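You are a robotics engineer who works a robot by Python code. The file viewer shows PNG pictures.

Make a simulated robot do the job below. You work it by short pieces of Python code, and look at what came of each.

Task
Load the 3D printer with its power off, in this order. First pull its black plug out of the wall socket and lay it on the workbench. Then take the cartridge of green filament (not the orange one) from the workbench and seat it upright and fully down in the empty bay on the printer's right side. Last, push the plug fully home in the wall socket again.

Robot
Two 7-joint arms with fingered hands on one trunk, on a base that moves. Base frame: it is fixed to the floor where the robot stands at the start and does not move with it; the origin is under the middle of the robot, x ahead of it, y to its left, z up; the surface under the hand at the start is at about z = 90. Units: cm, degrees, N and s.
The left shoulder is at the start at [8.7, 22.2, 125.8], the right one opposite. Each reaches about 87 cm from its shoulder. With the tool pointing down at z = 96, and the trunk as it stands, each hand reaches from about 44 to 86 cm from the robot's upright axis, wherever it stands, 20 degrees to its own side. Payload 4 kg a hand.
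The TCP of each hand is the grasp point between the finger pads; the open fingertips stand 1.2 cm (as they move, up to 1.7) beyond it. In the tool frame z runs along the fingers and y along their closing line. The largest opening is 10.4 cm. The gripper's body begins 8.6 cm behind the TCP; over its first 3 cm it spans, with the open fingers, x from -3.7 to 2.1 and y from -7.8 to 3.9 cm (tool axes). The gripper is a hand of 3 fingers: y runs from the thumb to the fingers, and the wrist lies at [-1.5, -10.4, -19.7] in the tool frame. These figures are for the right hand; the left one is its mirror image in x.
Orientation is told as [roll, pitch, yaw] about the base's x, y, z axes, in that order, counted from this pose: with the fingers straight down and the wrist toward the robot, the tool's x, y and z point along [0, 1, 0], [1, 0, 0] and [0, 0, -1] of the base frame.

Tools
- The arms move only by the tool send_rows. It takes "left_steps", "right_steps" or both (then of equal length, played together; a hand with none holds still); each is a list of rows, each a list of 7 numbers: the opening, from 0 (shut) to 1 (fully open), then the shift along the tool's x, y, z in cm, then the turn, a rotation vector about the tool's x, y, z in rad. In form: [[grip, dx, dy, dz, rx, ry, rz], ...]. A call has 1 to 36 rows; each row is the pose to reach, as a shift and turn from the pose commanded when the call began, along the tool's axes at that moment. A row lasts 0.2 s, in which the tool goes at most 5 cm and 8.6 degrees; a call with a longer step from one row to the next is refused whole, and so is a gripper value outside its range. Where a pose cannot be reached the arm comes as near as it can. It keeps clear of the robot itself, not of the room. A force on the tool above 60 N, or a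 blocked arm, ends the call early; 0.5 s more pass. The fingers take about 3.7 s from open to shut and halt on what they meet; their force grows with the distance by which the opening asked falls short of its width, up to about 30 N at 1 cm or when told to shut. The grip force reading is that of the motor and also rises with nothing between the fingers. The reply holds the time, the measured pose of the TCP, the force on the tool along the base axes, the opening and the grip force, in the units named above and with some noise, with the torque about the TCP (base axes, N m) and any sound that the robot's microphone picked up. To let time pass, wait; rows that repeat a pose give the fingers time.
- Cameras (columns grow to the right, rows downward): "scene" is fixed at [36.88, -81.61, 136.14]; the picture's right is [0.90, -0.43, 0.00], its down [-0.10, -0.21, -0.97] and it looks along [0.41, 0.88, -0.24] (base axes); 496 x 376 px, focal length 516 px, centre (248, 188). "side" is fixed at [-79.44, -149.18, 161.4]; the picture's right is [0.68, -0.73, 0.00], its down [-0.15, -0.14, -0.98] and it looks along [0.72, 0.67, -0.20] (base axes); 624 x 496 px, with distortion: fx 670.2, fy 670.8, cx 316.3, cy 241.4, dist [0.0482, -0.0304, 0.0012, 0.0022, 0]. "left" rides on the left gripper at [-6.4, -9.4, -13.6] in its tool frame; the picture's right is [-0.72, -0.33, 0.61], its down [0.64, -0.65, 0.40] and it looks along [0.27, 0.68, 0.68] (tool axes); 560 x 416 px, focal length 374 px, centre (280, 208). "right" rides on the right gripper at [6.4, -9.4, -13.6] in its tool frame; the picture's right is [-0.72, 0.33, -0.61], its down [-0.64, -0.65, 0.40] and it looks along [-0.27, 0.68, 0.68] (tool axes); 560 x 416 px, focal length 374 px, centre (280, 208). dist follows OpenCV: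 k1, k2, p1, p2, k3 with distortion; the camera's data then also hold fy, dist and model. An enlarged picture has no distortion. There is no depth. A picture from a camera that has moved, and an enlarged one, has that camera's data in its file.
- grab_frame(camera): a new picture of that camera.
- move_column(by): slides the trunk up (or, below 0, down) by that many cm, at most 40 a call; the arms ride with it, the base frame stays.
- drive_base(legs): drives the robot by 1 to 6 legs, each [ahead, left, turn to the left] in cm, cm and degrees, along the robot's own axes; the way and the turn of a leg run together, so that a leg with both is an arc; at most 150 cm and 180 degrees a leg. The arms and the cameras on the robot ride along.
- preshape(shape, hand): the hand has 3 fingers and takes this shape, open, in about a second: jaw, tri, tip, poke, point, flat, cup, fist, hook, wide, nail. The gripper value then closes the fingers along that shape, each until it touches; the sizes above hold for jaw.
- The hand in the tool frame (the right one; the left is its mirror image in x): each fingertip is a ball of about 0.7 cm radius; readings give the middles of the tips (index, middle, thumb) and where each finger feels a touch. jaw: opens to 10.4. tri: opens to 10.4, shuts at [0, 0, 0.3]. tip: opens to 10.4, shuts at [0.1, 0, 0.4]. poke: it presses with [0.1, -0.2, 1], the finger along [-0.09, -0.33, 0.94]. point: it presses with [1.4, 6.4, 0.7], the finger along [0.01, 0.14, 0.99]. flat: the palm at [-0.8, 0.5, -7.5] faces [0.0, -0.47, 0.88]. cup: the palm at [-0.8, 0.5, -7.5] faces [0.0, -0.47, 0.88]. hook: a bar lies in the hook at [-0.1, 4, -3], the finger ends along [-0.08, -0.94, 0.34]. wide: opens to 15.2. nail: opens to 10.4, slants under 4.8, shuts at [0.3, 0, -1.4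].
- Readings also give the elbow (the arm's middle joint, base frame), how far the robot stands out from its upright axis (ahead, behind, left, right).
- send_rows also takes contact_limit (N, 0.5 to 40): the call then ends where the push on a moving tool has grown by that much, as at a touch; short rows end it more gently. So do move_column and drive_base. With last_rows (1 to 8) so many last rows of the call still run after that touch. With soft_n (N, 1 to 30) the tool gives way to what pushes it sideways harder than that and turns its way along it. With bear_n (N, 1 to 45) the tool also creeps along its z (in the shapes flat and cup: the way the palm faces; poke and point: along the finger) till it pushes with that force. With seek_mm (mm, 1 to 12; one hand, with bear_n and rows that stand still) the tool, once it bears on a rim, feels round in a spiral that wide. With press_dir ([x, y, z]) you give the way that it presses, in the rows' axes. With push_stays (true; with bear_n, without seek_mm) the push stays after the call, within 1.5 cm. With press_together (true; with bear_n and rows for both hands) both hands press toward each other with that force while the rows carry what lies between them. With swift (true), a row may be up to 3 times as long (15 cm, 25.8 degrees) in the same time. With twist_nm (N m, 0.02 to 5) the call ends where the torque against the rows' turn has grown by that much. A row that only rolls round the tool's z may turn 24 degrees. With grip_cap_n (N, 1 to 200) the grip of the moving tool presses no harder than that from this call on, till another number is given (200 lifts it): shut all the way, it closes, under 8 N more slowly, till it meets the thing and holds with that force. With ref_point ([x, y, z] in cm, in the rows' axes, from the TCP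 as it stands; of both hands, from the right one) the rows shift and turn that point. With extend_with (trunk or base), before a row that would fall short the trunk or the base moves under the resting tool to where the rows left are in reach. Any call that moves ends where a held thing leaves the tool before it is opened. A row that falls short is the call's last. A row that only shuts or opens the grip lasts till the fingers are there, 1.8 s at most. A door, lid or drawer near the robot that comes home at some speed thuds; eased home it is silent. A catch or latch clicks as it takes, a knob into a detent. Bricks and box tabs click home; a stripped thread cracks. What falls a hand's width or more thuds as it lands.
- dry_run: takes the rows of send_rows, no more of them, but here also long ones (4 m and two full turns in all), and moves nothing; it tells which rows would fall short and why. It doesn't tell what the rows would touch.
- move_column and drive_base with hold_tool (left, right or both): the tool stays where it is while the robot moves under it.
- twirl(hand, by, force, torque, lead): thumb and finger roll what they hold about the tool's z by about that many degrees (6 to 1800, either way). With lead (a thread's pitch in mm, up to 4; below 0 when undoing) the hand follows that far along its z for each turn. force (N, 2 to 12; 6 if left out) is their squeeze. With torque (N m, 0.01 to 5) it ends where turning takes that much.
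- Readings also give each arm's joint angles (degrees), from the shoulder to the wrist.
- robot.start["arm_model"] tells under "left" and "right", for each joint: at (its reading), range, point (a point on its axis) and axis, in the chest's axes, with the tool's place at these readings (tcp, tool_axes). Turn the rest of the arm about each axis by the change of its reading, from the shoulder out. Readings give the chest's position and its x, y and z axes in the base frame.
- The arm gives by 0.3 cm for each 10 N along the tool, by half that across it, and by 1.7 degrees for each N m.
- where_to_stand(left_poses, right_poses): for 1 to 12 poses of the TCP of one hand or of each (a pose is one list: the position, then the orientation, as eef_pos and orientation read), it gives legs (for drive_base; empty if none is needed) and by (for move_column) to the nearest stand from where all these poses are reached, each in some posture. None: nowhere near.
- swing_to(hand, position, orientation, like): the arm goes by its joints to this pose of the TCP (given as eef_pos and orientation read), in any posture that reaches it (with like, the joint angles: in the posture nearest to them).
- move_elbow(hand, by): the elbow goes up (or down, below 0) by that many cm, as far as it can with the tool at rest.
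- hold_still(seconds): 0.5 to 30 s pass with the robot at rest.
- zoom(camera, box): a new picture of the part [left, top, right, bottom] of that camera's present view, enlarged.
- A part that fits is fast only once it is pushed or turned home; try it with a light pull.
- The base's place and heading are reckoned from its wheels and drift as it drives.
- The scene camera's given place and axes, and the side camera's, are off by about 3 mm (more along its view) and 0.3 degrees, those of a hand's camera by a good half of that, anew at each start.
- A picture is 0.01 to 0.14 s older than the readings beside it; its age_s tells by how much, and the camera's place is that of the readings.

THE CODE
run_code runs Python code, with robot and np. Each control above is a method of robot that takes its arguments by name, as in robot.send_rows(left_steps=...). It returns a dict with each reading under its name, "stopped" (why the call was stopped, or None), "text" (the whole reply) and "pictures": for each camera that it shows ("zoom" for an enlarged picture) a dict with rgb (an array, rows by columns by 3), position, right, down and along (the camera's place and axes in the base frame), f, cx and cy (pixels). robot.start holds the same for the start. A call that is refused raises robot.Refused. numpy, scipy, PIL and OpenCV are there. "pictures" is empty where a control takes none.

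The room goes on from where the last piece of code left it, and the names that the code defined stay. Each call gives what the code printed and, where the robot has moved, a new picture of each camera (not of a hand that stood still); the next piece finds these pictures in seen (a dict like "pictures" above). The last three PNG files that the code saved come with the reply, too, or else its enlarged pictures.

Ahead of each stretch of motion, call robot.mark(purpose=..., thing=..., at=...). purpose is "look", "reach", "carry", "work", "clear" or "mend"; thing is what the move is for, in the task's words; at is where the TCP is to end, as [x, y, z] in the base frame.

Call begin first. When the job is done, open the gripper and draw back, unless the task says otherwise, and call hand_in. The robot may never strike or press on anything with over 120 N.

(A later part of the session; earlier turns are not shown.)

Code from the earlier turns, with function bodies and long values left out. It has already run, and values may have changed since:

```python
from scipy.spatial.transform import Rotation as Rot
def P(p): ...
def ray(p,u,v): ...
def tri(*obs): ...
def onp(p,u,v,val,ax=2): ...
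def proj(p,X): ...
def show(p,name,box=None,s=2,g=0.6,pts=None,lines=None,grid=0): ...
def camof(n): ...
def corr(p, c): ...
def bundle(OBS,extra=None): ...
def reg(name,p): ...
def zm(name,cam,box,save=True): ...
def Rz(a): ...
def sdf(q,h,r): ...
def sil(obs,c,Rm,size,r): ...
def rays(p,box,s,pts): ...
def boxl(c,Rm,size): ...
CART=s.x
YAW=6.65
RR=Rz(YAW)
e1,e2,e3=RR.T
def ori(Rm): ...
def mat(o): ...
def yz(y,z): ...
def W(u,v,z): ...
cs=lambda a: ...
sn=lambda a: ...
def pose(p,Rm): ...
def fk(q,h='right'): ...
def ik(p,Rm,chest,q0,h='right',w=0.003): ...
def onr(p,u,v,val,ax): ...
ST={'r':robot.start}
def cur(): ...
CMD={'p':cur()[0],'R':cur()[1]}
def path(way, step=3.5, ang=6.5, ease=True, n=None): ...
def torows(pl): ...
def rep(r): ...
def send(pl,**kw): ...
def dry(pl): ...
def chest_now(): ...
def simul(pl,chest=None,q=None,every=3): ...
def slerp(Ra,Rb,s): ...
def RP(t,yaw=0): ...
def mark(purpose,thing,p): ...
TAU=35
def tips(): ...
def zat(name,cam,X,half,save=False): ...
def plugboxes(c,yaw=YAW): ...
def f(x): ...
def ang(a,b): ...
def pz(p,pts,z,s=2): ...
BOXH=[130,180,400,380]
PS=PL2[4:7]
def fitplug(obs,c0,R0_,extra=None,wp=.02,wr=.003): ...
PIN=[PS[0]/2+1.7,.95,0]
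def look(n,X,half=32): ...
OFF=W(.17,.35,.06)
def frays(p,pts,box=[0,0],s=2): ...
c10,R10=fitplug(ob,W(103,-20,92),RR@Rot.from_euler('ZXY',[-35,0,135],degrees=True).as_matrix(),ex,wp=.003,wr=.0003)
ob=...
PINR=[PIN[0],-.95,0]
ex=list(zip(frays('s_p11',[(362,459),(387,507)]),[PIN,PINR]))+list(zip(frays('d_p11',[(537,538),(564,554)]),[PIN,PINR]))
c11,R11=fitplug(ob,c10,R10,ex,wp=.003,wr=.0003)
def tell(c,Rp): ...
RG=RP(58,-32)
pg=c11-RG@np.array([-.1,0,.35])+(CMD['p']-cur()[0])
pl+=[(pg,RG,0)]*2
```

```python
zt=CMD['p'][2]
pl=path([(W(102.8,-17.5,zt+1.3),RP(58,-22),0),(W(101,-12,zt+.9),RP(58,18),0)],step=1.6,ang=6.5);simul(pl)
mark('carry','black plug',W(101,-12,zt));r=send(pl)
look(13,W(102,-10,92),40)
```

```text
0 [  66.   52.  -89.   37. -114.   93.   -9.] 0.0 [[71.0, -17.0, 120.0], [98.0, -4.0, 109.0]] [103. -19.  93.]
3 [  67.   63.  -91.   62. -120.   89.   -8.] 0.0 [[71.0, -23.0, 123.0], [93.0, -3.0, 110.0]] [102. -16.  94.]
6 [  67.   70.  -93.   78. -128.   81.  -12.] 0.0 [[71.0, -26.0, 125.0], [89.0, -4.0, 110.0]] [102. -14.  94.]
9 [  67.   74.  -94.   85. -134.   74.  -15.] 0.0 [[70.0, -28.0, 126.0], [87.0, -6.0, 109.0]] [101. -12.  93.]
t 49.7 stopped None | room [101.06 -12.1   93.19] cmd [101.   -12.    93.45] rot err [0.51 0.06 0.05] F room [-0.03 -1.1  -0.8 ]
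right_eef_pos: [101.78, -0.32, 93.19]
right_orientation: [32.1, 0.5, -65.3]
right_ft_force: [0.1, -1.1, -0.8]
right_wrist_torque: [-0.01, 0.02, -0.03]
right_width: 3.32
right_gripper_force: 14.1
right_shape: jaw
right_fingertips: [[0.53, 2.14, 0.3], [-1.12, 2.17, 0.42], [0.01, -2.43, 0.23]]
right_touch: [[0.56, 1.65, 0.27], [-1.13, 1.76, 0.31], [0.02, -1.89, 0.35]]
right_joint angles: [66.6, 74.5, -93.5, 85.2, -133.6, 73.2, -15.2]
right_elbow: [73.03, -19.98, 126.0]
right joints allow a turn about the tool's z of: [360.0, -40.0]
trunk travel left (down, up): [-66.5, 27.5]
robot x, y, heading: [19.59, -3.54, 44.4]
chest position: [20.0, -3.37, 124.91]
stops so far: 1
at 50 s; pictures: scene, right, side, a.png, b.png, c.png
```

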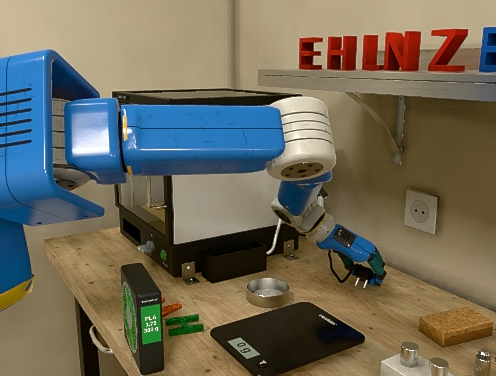

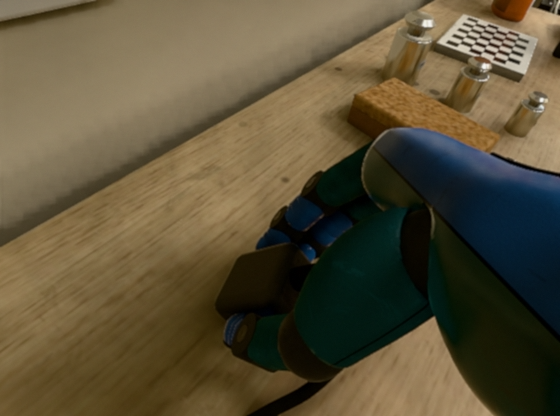

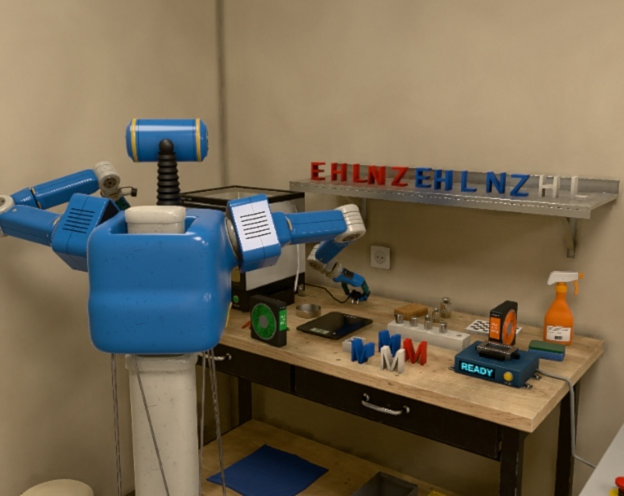

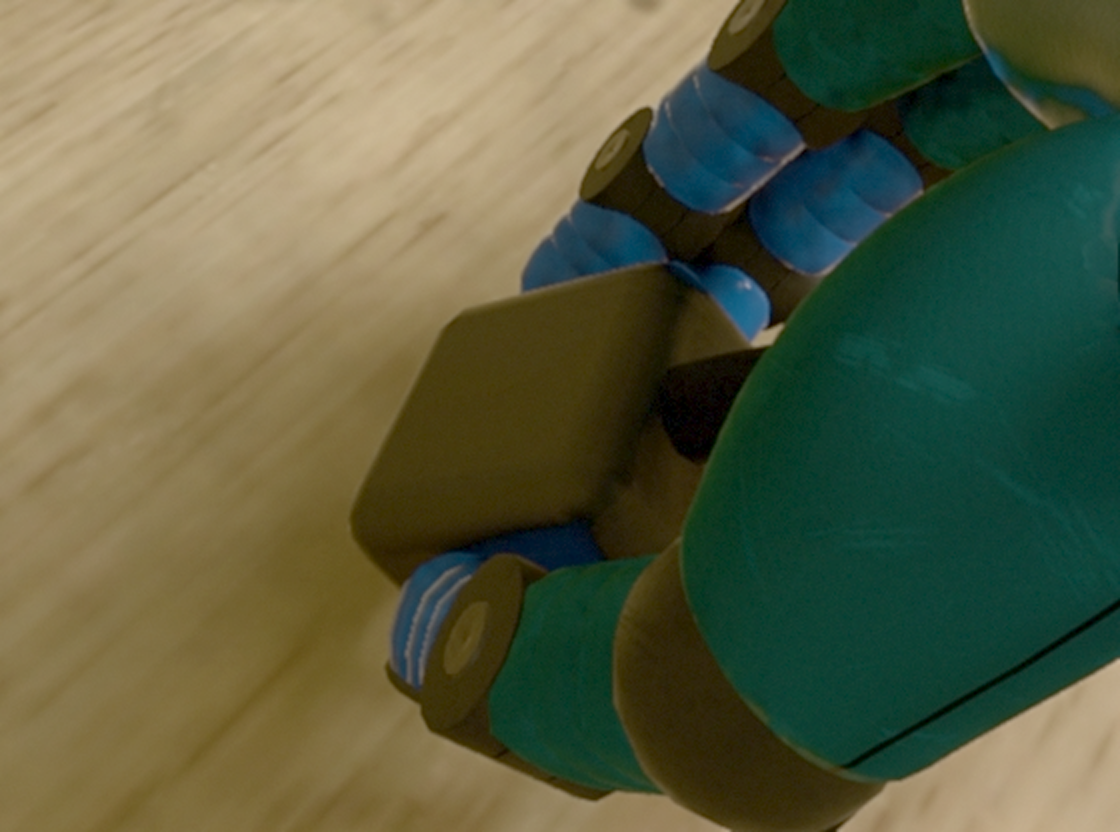

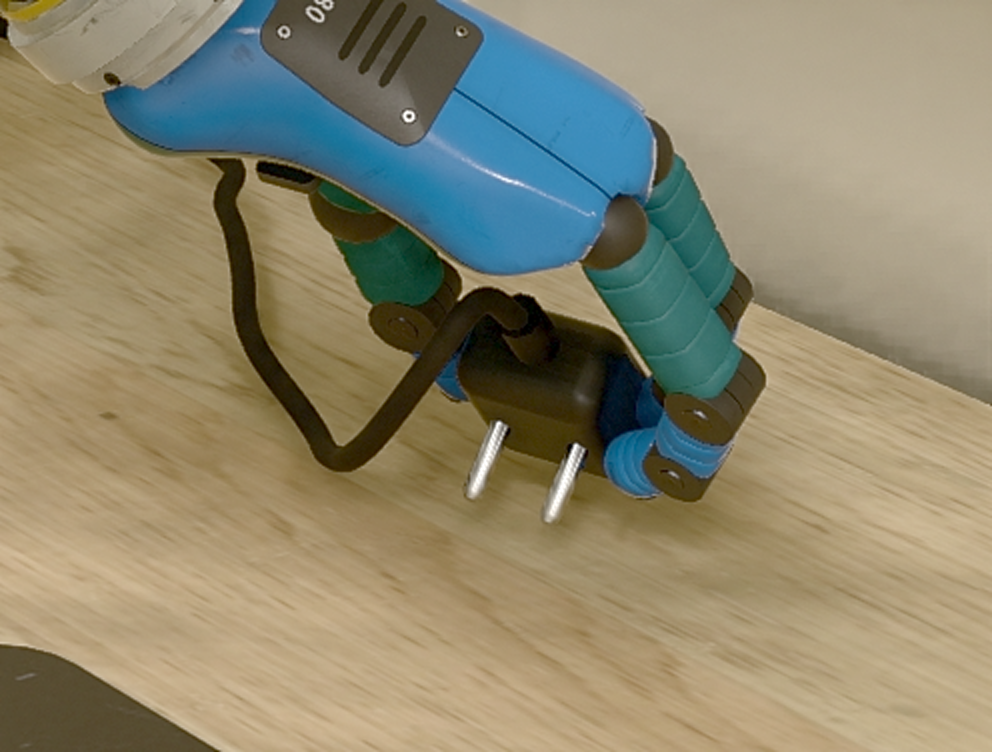

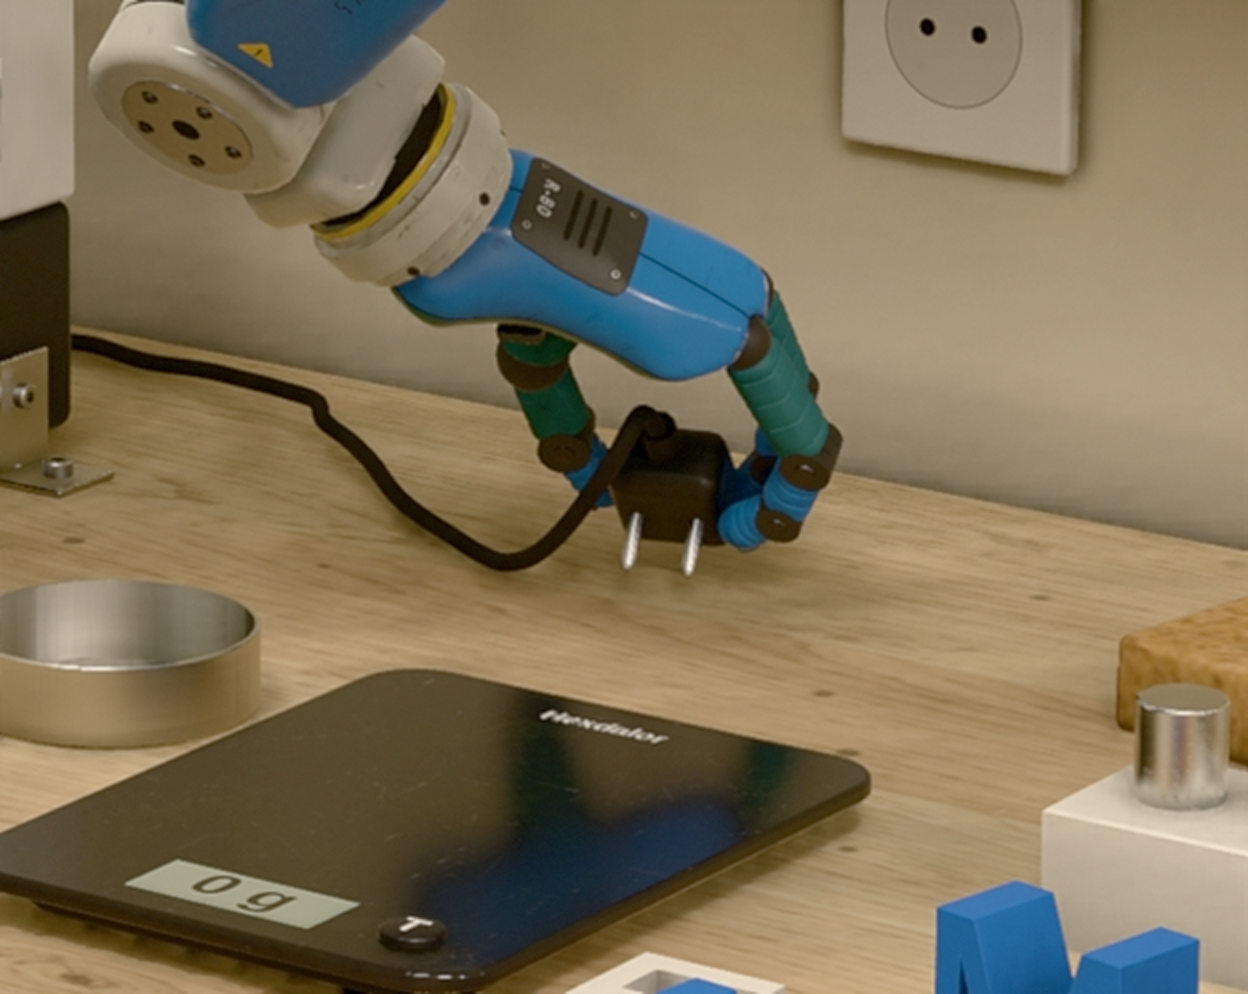

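```python
p0=CMD['p'].copy();Rm=CMD['R']
mark('carry','black plug',W(101,-12,zt))
r=send([(p0-e3*d,Rm,0) for d in(.3,.6,.8,.9)],contact_limit=2.5)
mark('clear','black plug',CMD['p'])
r=send([(CMD['p'],CMD['R'],g) for g in(.30,.34,.39,.45,.51)])
look(14,W(102,-10,92),40)
```

```text
t 50.8 stopped None | room [101.04 -12.16  92.34] cmd [101.   -12.    92.55] rot err [ 0.57  0.18 -0.25] F room [-0.54 -0.34 -0.3 ]
right_eef_pos: [101.77, -0.38, 92.34]
right_orientation: [32.0, 0.6, -65.6]
right_ft_force: [-0.5, -0.4, -0.3]
right_wrist_torque: [-0.01, 0.01, 0.01]
right_width: 3.32
right_gripper_force: 13.9
right_shape: jaw
right_fingertips: [[0.55, 2.15, 0.35], [-1.12, 2.17, 0.42], [0.01, -2.43, 0.23]]
right_touch: [[0.45, 1.68, 0.25], [-1.11, 1.67, 0.26], [-0.02, -1.83, 0.37]]
right_joint angles: [65.8, 73.8, -93.6, 84.5, -134.0, 72.6, -14.6]
right_elbow: [72.97, -19.82, 125.13]
right joints allow a turn about the tool's z of: [360.0, -40.0]
trunk travel left (down, up): [-66.5, 27.5]
robot x, y, heading: [19.59, -3.54, 44.4]
chest position: [20.01, -3.36, 124.91]
stops so far: 1
t 52.8 stopped None | room [101.03 -12.13  92.37] cmd [101.   -12.    92.55] rot err [ 0.63 -0.01 -0.25] F room [-0.12  0.72 -0.3 ]
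right_eef_pos: [101.76, -0.35, 92.37]
right_orientation: [32.2, 0.6, -65.6]
right_ft_force: [-0.2, 0.7, -0.3]
right_mean force: [0.18, -0.15, -0.05]
right_wrist_torque: [0.0, 0.03, 0.02]
right_width: 5.11
right_gripper_force: 0.1
right_shape: jaw
right_fingertips: [[0.64, 3.34, 0.42], [-1.14, 3.27, 0.41], [0.03, -3.37, 0.24]]
right_joint angles: [65.8, 73.8, -93.6, 84.5, -134.0, 72.6, -14.6]
right_elbow: [72.97, -19.82, 125.13]
right joints allow a turn about the tool's z of: [360.0, -40.0]
trunk travel left (down, up): [-66.5, 27.5]
robot x, y, heading: [19.59, -3.54, 44.4]
chest position: [19.99, -3.35, 124.91]
stops so far: 1
at 53 s; pictures: scene, right, side, a.png, b.png, c.png
```

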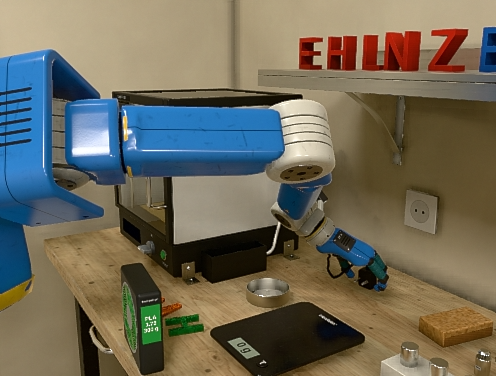

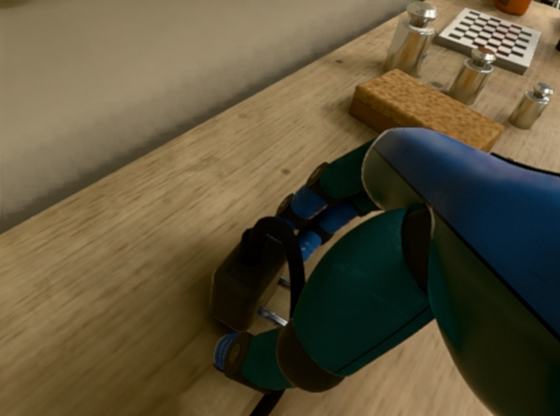

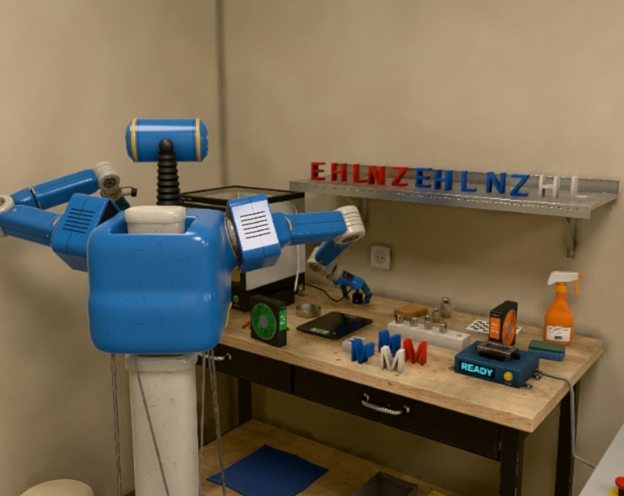

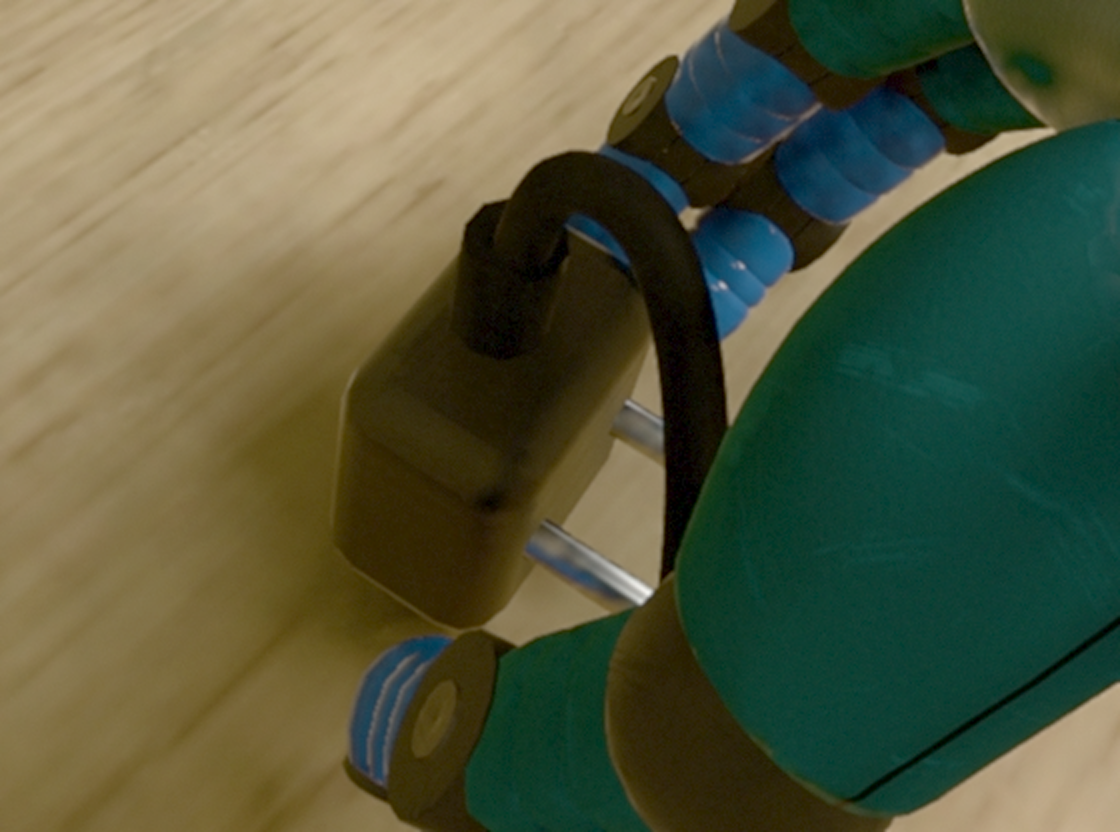

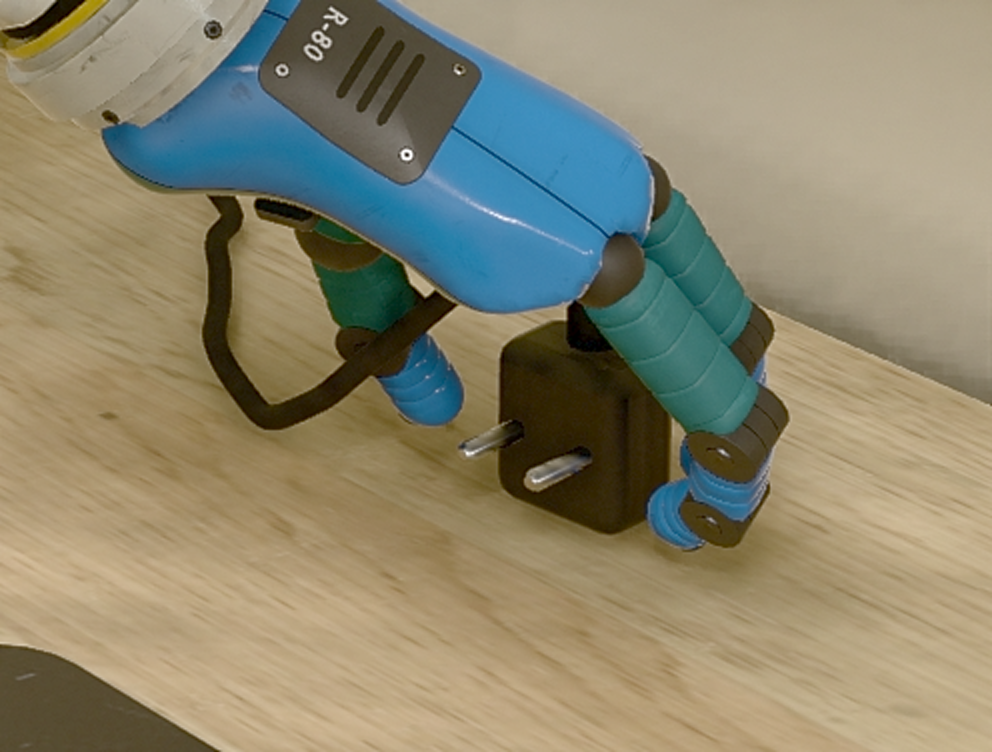

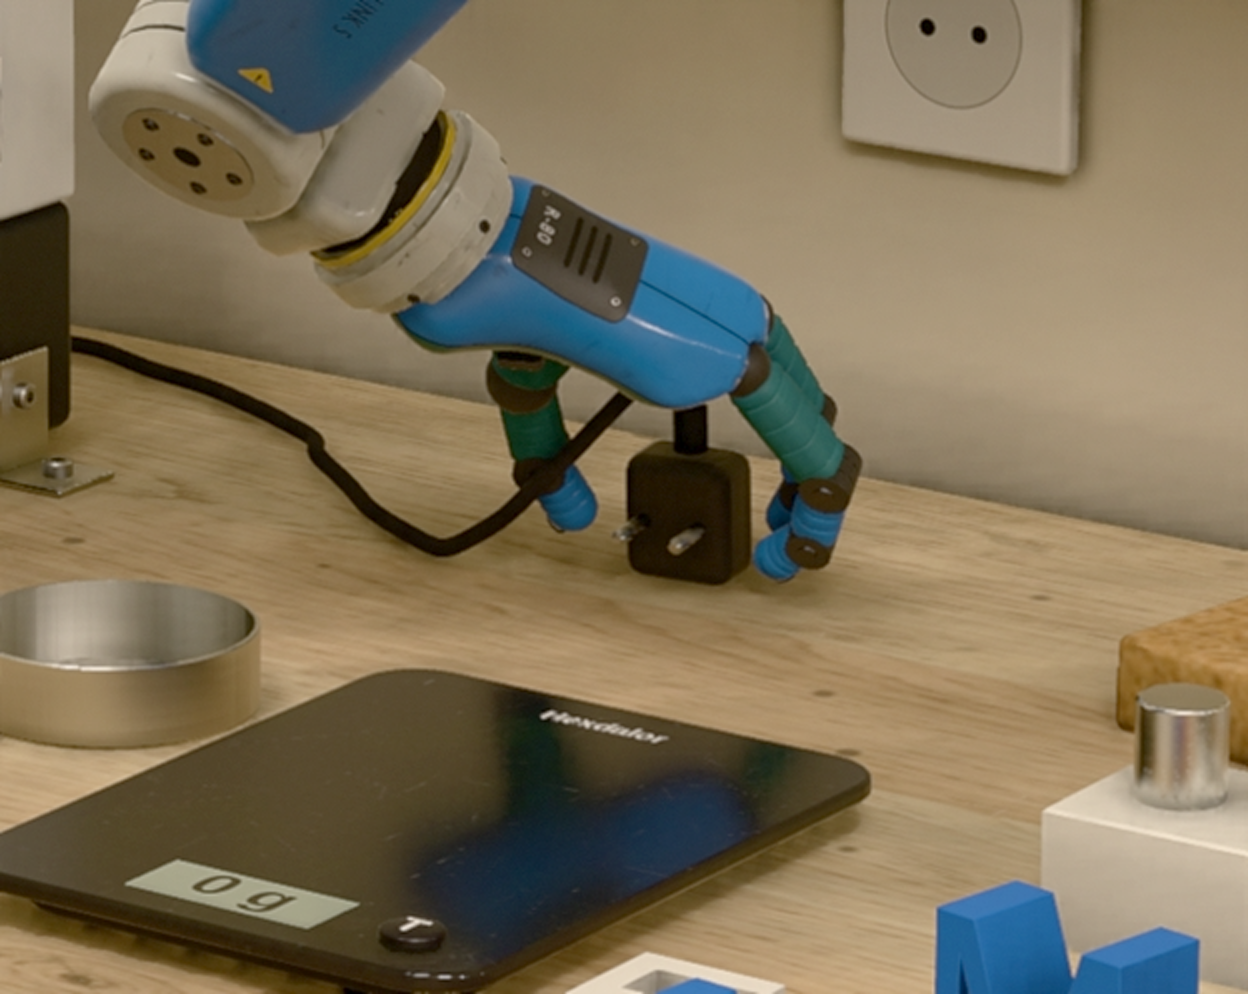

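```python
ob=frays('s_p14',[(499,380),(499,470),(520,501),(580,526),(612,533),(640,521),(670,450),(530,331)])
ob+=frays('d_p14',[(626,480),(626,560),(650,577),(710,584),(735,576),(750,540),(749,480),(730,450),(650,443)])
ob+=rays('r_p14',[0,0],2,[(340,420),(333,520),(345,560),(400,599),(460,627),(500,606),(360,367),(420,298)])
ex=list(zip(frays('s_p14',[(470,450),(536,479)]),[PIN,PINR]))+list(zip(frays('d_p14',[(621,535),(676,546)]),[PIN,PINR]))
c14,R14=fitplug(ob,W(102,-12,91.7),RR@Rot.from_euler('ZXY',[18,0,180],degrees=True).as_matrix(),ex,wp=.003,wr=.0003);tell(c14,R14)
print('V',tri(('s_p14',135,207.5),('d_p14',222.5,272.5))[0]@RR,'mid',tri(('s_p14',190,177),('d_p14',280,236))[0]@RR)
def RC(head): return RP(90-TAU,head+90)   # head: room heading of the tool's y
HP=90-YAW-.6
CC=np.array([CART[0],CART[1],101.3])+W(.3,.35,.05)
def way_pick(dz=0,hz=112):
    d=np.array([0,0,-dz])
    return [(W(102.3,-11.5,99.5),RP(58,18),.8),(W(93,-9,106)+d/2,RC(-50),1),(W(73,-5,hz)+d,RC(20),1),(CC-RC(HP)[:,2]*7+d,RC(HP),1)]
for dz in(0,8):
    pl=path(way_pick(dz),step=4,ang=7.5);print(dz,len(pl));simul(pl);dry(pl+[(CC-e3*dz,RC(HP),1)])
```

```text
res [ 0.05  0.02  0.03  0.04 -0.01 -0.   -0.01 -0.    0.02  0.07  0.04 -0.03
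  0.03 -0.01 -0.02 -0.04  0.03  0.   -0.02 -0.03 -0.02 -0.09 -0.12 -0.01
 -0.02 -0.    0.    0.    0.   -0.    0.   -0.03  0.01 -0.04  0.01 -0.
  0.   -0.04  0.02 -0.05  0.    0.01  0.03]
centre [101.98 -11.96  91.8 ] pins [array([ 98.98, -11.39,  91.63]), array([ 99.22, -13.28,  91.64])] top edge [array([100.68, -10.42,  89.73]), array([101.12, -13.79,  89.74])] ypr [  7.37  -0.22 176.83]
in tool [0.5  0.13 0.99] tips in plug [[-0.42 -3.2  -0.49]
 [ 1.13 -3.39  0.37]
 [ 1.39  3.29 -0.51]]
V [98.48 -5.52 90.24] mid [ 96.98 -10.74  93.91]
0 25
0 [  67.   74.  -93.   84. -133.   74.  -17.] 0.0 [[70.0, -28.0, 126.0], [87.0, -6.0, 110.0]] [102. -12.  94.]
3 [  74.   85.  -91.   98. -133.   75.  -24.] 0.0 [[68.0, -32.0, 131.0], [84.0, -7.0, 118.0]] [100. -11. 103.]
6 [  75.  102.  -90.  125. -139.   67.  -31.] 0.0 [[63.0, -39.0, 134.0], [74.0, -11.0, 123.0]] [ 90.  -8. 107.]
9 [  76.  114.  -89.  135. -138.   50.  -47.] 0.0 [[58.0, -43.0, 136.0], [70.0, -15.0, 125.0]] [ 84.  -7. 110.]
12 [  75.  123.  -87.  139. -123.   31.  -74.] 0.0 [[53.0, -45.0, 137.0], [68.0, -18.0, 127.0]] [ 78.  -5. 112.]
15 [  77.  128.  -91.  139.  -82.   21. -129.] 0.0 [[51.0, -46.0, 137.0], [67.0, -21.0, 127.0]] [ 72.  -5. 112.]
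18 [ 114.  136. -124.  138.  -62.   41. -169.] 0.01 [[49.0, -48.0, 130.0], [68.0, -23.0, 126.0]] [ 66.  -6. 111.]
21 [ 145.  144. -144.  139.  -70.   68. -169.] 4.96 [[51.0, -47.0, 121.0], [67.0, -20.0, 127.0]] [ 60.  -9. 109.]
24 [ 152.  144. -144.  141.  -65.   80. -169.] 9.8 [[52.0, -46.0, 121.0], [66.0, -18.0, 130.0]] [ 56. -12. 107.]
every row is in reach
right fingertips at the last pose, as now bent (base frame): [[52.9, -2.2, 101.3], [54.3, -2.2, 100.3], [53.3, -8.9, 101.0]]
8 25
0 [  67.   74.  -93.   84. -133.   74.  -17.] 0.0 [[70.0, -28.0, 126.0], [87.0, -6.0, 110.0]] [102. -12.  94.]
3 [  72.   84.  -92.   97. -134.   74.  -23.] 0.0 [[69.0, -32.0, 130.0], [84.0, -7.0, 117.0]] [100. -11. 101.]
6 [  71.   98.  -93.  123. -146.   65.  -24.] 0.0 [[64.0, -38.0, 133.0], [74.0, -11.0, 118.0]] [ 90.  -8. 102.]
9 [  69.  108.  -94.  133. -154.   49.  -34.] 0.0 [[60.0, -41.0, 135.0], [70.0, -15.0, 119.0]] [ 84.  -7. 103.]
12 [  67.  116.  -95.  137. -155.   28.  -49.] 0.0 [[57.0, -43.0, 136.0], [68.0, -18.0, 119.0]] [ 78.  -5. 104.]
15 [  50.  120.  -81.  138. -137.    7.  -80.] 0.01 [[55.0, -44.0, 138.0], [67.0, -21.0, 119.0]] [ 72.  -5. 104.]
18 [  12.  125.  -50.  135. -154.  -15.  -75.] 0.0 [[56.0, -41.0, 142.0], [68.0, -23.0, 118.0]] [ 66.  -6. 103.]
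21 [  -8.  128.  -37.  132. -161.  -31.  -85.] 0.0 [[57.0, -39.0, 143.0], [68.0, -24.0, 116.0]] [ 60.  -9. 101.]
24 [ -27.  133.  -25.  131. -161.  -39.  -99.] 0.0 [[59.0, -35.0, 143.0], [68.0, -24.0, 114.0]] [ 56. -12.  99.]
every row is in reach
right fingertips at the last pose, as now bent (base frame): [[52.9, -2.1, 93.3], [54.2, -2.1, 92.3], [53.3, -8.8, 93.0]]
at 53 s; pictures: scene, side
```

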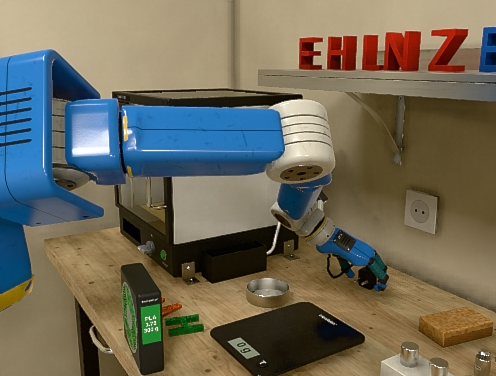

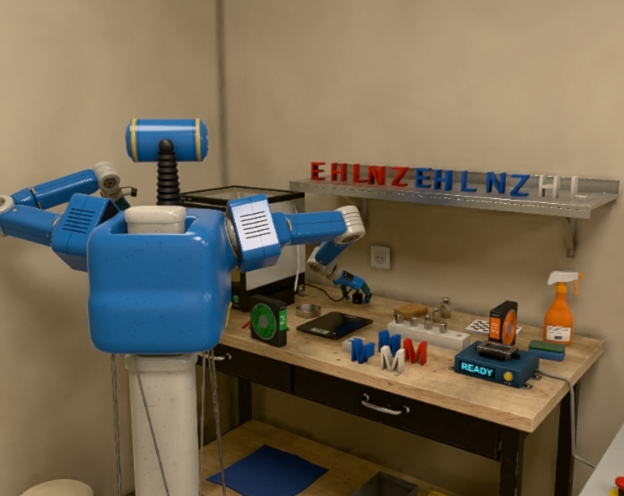

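```python
mark('clear','black plug',cur()[0]+10*e3)
r=robot.move_column(by=10);ST['r']=r;CMD['p'],CMD['R']=cur();rep(r)
zat('s_p15','scene',W(102,-10,92),40);show('s_p15','a',g=.6,lines=boxl(c14-OFF,R14,PS))
```

```text
t 54.6 stopped None | room [101.16 -12.25 102.23] cmd [101.16 -12.25 102.23] rot err [0. 0. 0.] F room [-0.11 -0.09  0.6 ]
right_eef_pos: [101.9, -0.45, 102.23]
right_orientation: [32.0, 0.5, -65.6]
right_ft_force: [-0.1, -0.1, 0.6]
right_wrist_torque: [-0.01, 0.0, 0.01]
right_width: 5.12
right_gripper_force: 0.0
right_shape: jaw
right_fingertips: [[0.64, 3.34, 0.42], [-1.14, 3.27, 0.41], [0.03, -3.37, 0.24]]
right_joint angles: [66.1, 73.6, -94.1, 84.3, -133.8, 72.6, -14.5]
right_elbow: [73.18, -19.56, 135.64]
trunk travel left (down, up): [-76.5, 17.5]
robot x, y, heading: [19.59, -3.54, 44.4]
chest position: [20.03, -3.35, 134.94]
stops so far: 1
at 55 s; pictures: scene, right, left, side, a.png
```

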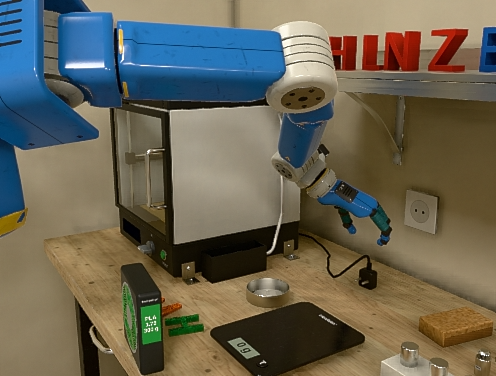

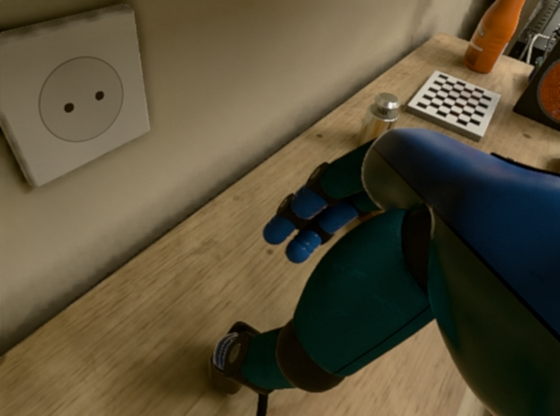

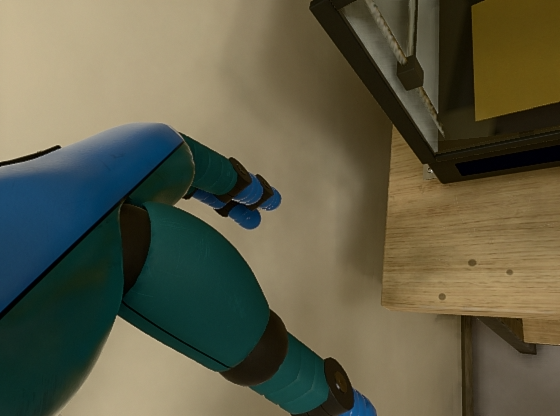

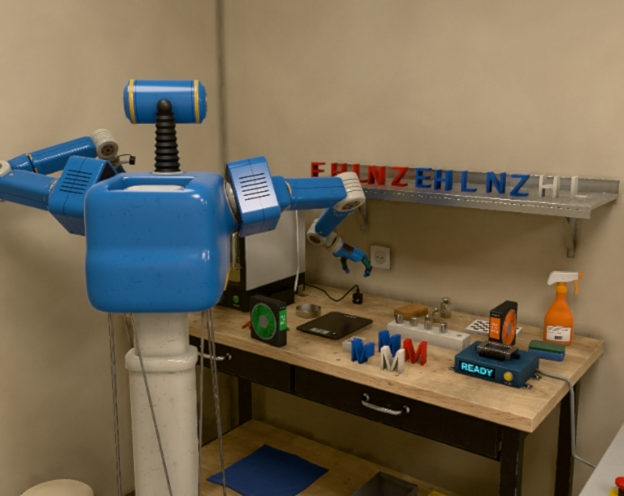

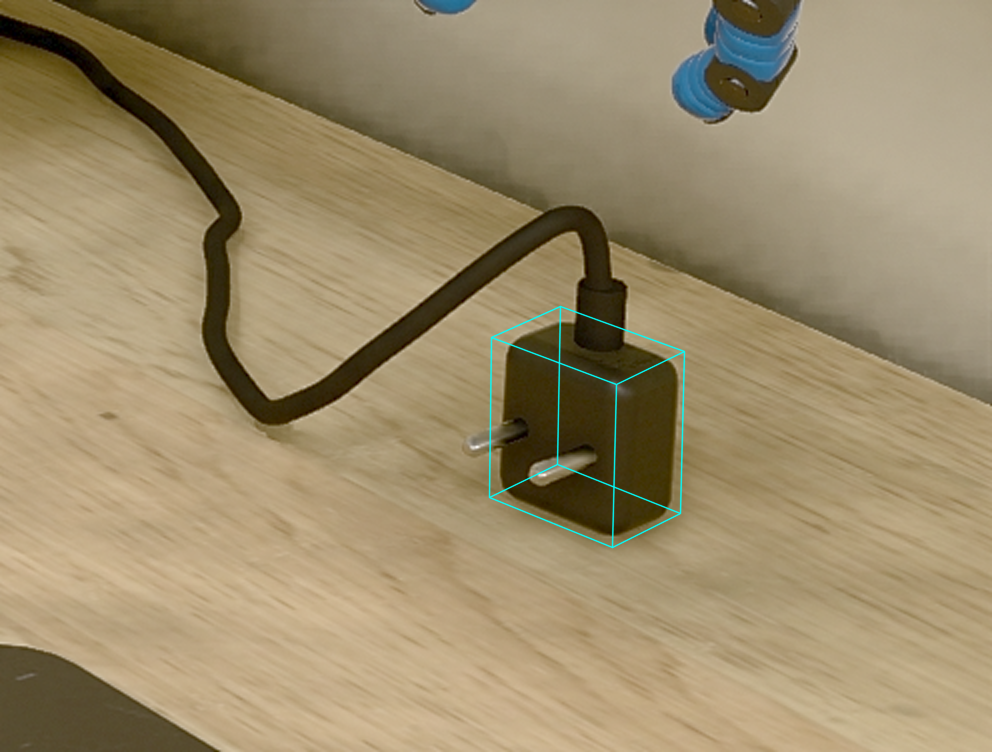

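```python
CMD['g']=1.
CC=np.array([CART[0],CART[1],101.3])+W(.2,.3,.05)
RPK=RC(HP)
way=[(W(92,-8,106),RC(-45),1),(W(75,-4,109),RC(20),1),(CC-RPK[:,2]*6,RPK,1)]
pl=path(way,step=4,ang=7.5);print(len(pl));simul(pl,every=2);dry(pl+[(CC,RPK,1)])
```

```text
23
0 [  66.   75.  -94.   87. -135.   72.  -14.] 0.0 [[70.0, -29.0, 136.0], [86.0, -6.0, 119.0]] [100. -12. 103.]
2 [  67.   82.  -95.  103. -144.   70.  -14.] 0.0 [[69.0, -32.0, 138.0], [80.0, -8.0, 120.0]] [ 96. -10. 105.]
4 [  66.   90.  -96.  116. -153.   64.  -17.] 0.0 [[67.0, -35.0, 140.0], [75.0, -10.0, 121.0]] [ 91.  -8. 106.]
6 [  65.   96.  -97.  124. -160.   54.  -22.] 0.0 [[65.0, -38.0, 141.0], [72.0, -13.0, 123.0]] [ 87.  -6. 107.]
8 [  31.  101.  -60.  128. -161.   44.  -36.] 0.01 [[62.0, -41.0, 140.0], [71.0, -15.0, 123.0]] [ 84.  -5. 108.]
10 [  11.  104.  -41.  129. -161.   30.  -45.] 0.01 [[60.0, -42.0, 141.0], [70.0, -17.0, 124.0]] [ 80.  -4. 109.]
12 [  -9.  108.  -23.  129. -161.   16.  -53.] 0.01 [[59.0, -43.0, 143.0], [70.0, -19.0, 124.0]] [ 76.  -4. 109.]
14 [  18.  112.  -54.  130. -161.    2.  -63.] 0.16 [[59.0, -42.0, 145.0], [69.0, -20.0, 124.0]] [ 72.  -4. 109.]
16 [  -6.  115.  -33.  129. -161.  -11.  -72.] 0.01 [[59.0, -42.0, 147.0], [69.0, -22.0, 124.0]] [ 68.  -6. 109.]
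18 [ -21.  120.  -23.  128. -161.  -22.  -82.] 0.0 [[59.0, -40.0, 149.0], [69.0, -23.0, 123.0]] [ 63.  -8. 108.]
20 [ -33.  126.  -17.  129. -161.  -32.  -94.] 0.0 [[60.0, -37.0, 150.0], [68.0, -24.0, 122.0]] [ 58. -10. 107.]
22 [ -39.  129.  -15.  129. -161.  -35. -101.] 0.0 [[61.0, -36.0, 151.0], [67.0, -24.0, 122.0]] [ 56. -12. 106.]
right hand would fall short: row 16, 19, 20, 21, 22, 23, 24 (row 16: joint 1 at its end (1 is at the shoulder); short by 1.9 cm and 6.0 degrees; another posture of the arm reaches the last pose; with extend_with the robot looks for a place from which the rows are in reach)
right fingertips at the last pose, as now bent (base frame): [[52.6, -2.2, 101.5], [54.0, -2.2, 100.5], [53.1, -8.9, 101.2]]
at 55 s; pictures: scene, side
```

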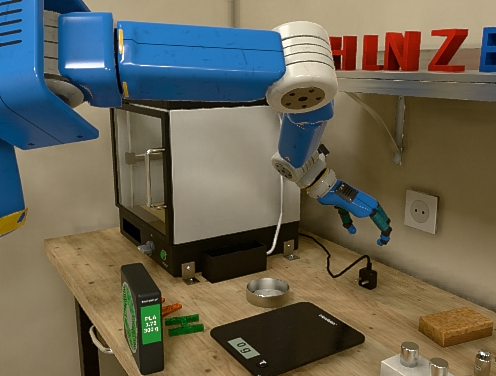

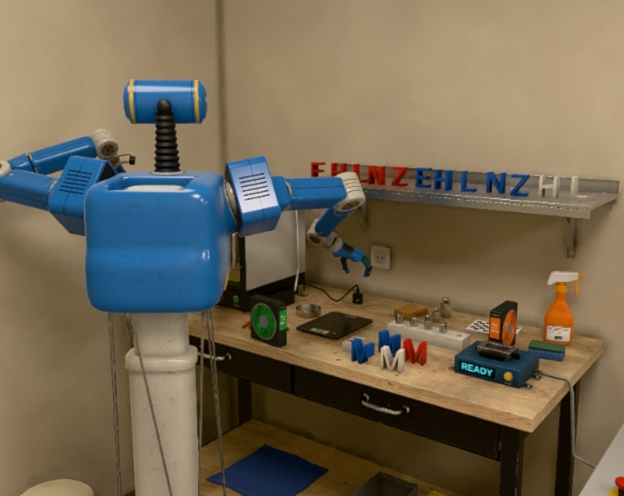

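```python
def drys(pl):
    t=robot.dry_run(right_steps=torows(pl))['text'].split('\n')[0];return t[:170]
BAY=W(81.6+.25,8.75+.35,101.8)
def RCt(head,tau): return RP(90-tau,head+90)
for tau in(35,45):
  for (um,vm,zm_,tm) in[(75,-4,109,tau),(73,-5,114,tau),(75,-4,109,20),(70,-10,109,tau),(80,-10,108,tau),(78,0,108,tau),(75,-4,104,tau)]:
    Rk=RCt(HP,tau)
    way=[(W(92,-8,106),RCt(-45,min(tm,35)),1),(W(um,vm,zm_),RCt(20,tm),1),(CC-Rk[:,2]*6,Rk,1)]
    pl=path(way,step=4,ang=7.5)
    pl+=[(CC,Rk,1),(CC+4*e3,Rk,1),(W(60,-9,108.5),RCt(60,tau),1),(W(70,-3,109.5),RCt(30,tau),1),(W(79,4,109.5),RCt(5,tau),1),(BAY+7*e3,RCt(0,tau),1),(BAY,RCt(0,tau),1)]
    print(tau,(um,vm,zm_,tm),len(pl)-7,drys(pl))
# null space at pick and bay
ch=chest_now()
for tau in(35,45):
  for n,(p,Rm,qi) in dict(pick=(CC,RCt(HP,tau),[-30,129,-20,129,-155,-35,-101]),bay=(BAY+7*e3,RCt(0,tau),[50,85,-70,120,-150,50,-50])).items():
    print(tau,n)
    for d in(-90,-60,-30,0,30,60,90):
        q0=np.array(qi,float);q0[0]+=d;q0[2]-=d*(1.1 if n=='pick' else 1.2)
        q,e,pts=ik(p,Rm,ch,q0);print('   ',np.round(q),round(e,2),np.round(pts[3]@RR))
```

```text
35 (75, -4, 109, 35) 23 right hand would fall short: row 16, 19, 20, 21, 22, 23, 24, 25, 26 (row 16: joint 1 at its end (1 is at the shoulder); short by 1.9 cm and 6.0 degrees; another posture o
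35 (73, -5, 114, 35) 23 right hand would fall short: row 29, 30 (row 29: joint 2, 7 at its end (1 is at the shoulder); short by 4.1 cm and 3.0 degrees; another posture of the arm reaches the las
35 (75, -4, 109, 20) 24 right hand would fall short: row 30, 31 (row 30: joint 2, 7 at its end (1 is at the shoulder); short by 4.0 cm and 3.0 degrees; another posture of the arm reaches the las
35 (70, -10, 109, 35) 23 right hand would fall short: row 18, 19, 20, 21, 22, 23, 24, 25, 26 (row 18: joint 7 at its end (1 is at the shoulder); short by 1.8 cm and 7.0 degrees; another posture o
35 (80, -10, 108, 35) 23 right hand would fall short: row 14, 17, 18, 19, 20, 21, 22, 23, 24, 25, 26 (row 14: joint 1 at its end (1 is at the shoulder); short by 1.8 cm and 7.0 degrees; another p
35 (78, 0, 108, 35) 23 right hand would fall short: row 19, 20, 21, 22, 23, 24, 25, 26 (row 19: joint 7 at its end (1 is at the shoulder); short by 2.1 cm and 6.0 degrees; another posture of th
35 (75, -4, 104, 35) 23 right hand would fall short: row 18, 19, 20, 21, 22, 23, 24, 25, 26, 27 (row 18: joint 5 at its end (1 is at the shoulder); short by 2.1 cm and 6.0 degrees; another postu
45 (75, -4, 109, 45) 23 right hand would fall short: row 24, 29, 30 (row 24: joint 1 at its end (1 is at the shoulder); short by 2.6 cm and 0.0 degrees; another posture of the arm reaches the la
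45 (73, -5, 114, 45) 23 right hand would fall short: row 19, 20, 21, 22, 23, 24, 25, 26, 27 (row 19: joint 7 at its end (1 is at the shoulder); short by 1.1 cm and 4.0 degrees; another posture o
45 (75, -4, 109, 20) 24 right hand would fall short: row 18, 19, 20, 21, 22, 23, 24, 25, 26, 27, 28 (row 18: joint 7 at its end (1 is at the shoulder); short by 0.8 cm and 3.0 degrees; another p
45 (70, -10, 109, 45) 23 right hand would fall short: row 14, 17, 18, 19, 20, 21, 22, 23, 24, 25, 26, 27 (row 14: joint 1 at its end (1 is at the shoulder); short by 1.8 cm and 6.0 degrees; anoth
45 (80, -10, 108, 45) 23 right hand would fall short: row 24, 29, 30 (row 24: joint 1 at its end (1 is at the shoulder); short by 2.6 cm and 0.0 degrees; another posture of the arm reaches the la
45 (78, 0, 108, 45) 23 right hand would fall short: row 19, 20, 21, 22, 23, 24, 25, 26, 27 (row 19: joint 3, 5 at its end (1 is at the shoulder); short by 1.5 cm and 3.0 degrees; another postur
45 (75, -4, 104, 45) 23 right hand would fall short: row 20, 21, 22, 23, 24, 25, 26, 27 (row 20: joint 3, 5 at its end (1 is at the shoulder); short by 2.7 cm and 7.0 degrees; another posture of
35 pick
    [ -63.  134.    0.  130. -142.  -30. -124.] 0.6 [ 64. -33. 148.]
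    [ -63.  134.    0.  130. -142.  -31. -124.] 0.6 [ 64. -33. 148.]
    [ -63.  134.    0.  130. -141.  -31. -124.] 0.6 [ 64. -33. 148.]
    [ -63.  134.    0.  130. -141.  -31. -125.] 0.6 [ 64. -33. 148.]
    [ -63.  134.    0.  130. -141.  -31. -125.] 0.6 [ 64. -33. 148.]
    [ -63.  134.    0.  130. -141.  -31. -125.] 0.6 [ 64. -33. 148.]
    [  79.   97. -144.  130. -161.  -21. -117.] 3.58 [ 64. -38. 142.]
35 bay
    [  16.   56.  -20.  119. -152.   66.  -87.] 0.0 [ 62. -34. 118.]
    [  20.   65.  -28.  119. -150.   61.  -78.] 0.0 [ 64. -35. 122.]
    [  31.   74.  -44.  120. -150.   56.  -66.] 0.0 [ 66. -35. 128.]
    [  51.   82.  -70.  120. -153.   49.  -51.] 0.0 [ 68. -34. 135.]
    [  76.   83. -100.  121. -158.   44.  -37.] 0.0 [ 69. -31. 141.]
    [  88.   81. -115.  120. -161.   42.  -28.] 0.01 [ 69. -29. 143.]
    [  88.   81. -115.  120. -161.   42.  -28.] 0.02 [ 69. -29. 143.]
45 pick
    [ -63.  134.    0.  126. -150.  -39. -111.] 2.59 [ 64. -33. 148.]
    [ -63.  134.    0.  126. -150.  -39. -111.] 2.59 [ 64. -33. 148.]
    [ -63.  134.    0.  126. -150.  -39. -111.] 2.59 [ 64. -33. 148.]
    [ -63.  134.    0.  126. -150.  -39. -111.] 2.59 [ 64. -33. 148.]
    [ -63.  134.    0.  126. -150.  -39. -111.] 2.59 [ 64. -33. 148.]
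    [ -63.  134.    0.  126. -150.  -39. -111.] 2.59 [ 64. -33. 148.]
    [  77.   91. -144.  122. -161.  -34. -109.] 3.45 [ 66. -36. 141.]
45 bay
    [  10.   57.  -17.  119. -153.   53.  -82.] 0.0 [ 60. -36. 118.]
    [  14.   65.  -26.  119. -155.   49.  -72.] 0.0 [ 62. -37. 122.]
    [  23.   75.  -40.  120. -158.   45.  -57.] 0.0 [ 65. -37. 127.]
    [  31.   79.  -51.  120. -161.   43.  -49.] 0.01 [ 66. -36. 130.]
    [  31.   79.  -51.  120. -161.   43.  -49.] 0.02 [ 66. -36. 130.]
    [  32.   79.  -51.  120. -161.   43.  -49.] 0.03 [ 66. -36. 130.]
    [  32.   80.  -51.  120. -161.   42.  -49.] 0.03 [ 66. -36. 131.]
at 55 s; pictures: scene, side
```

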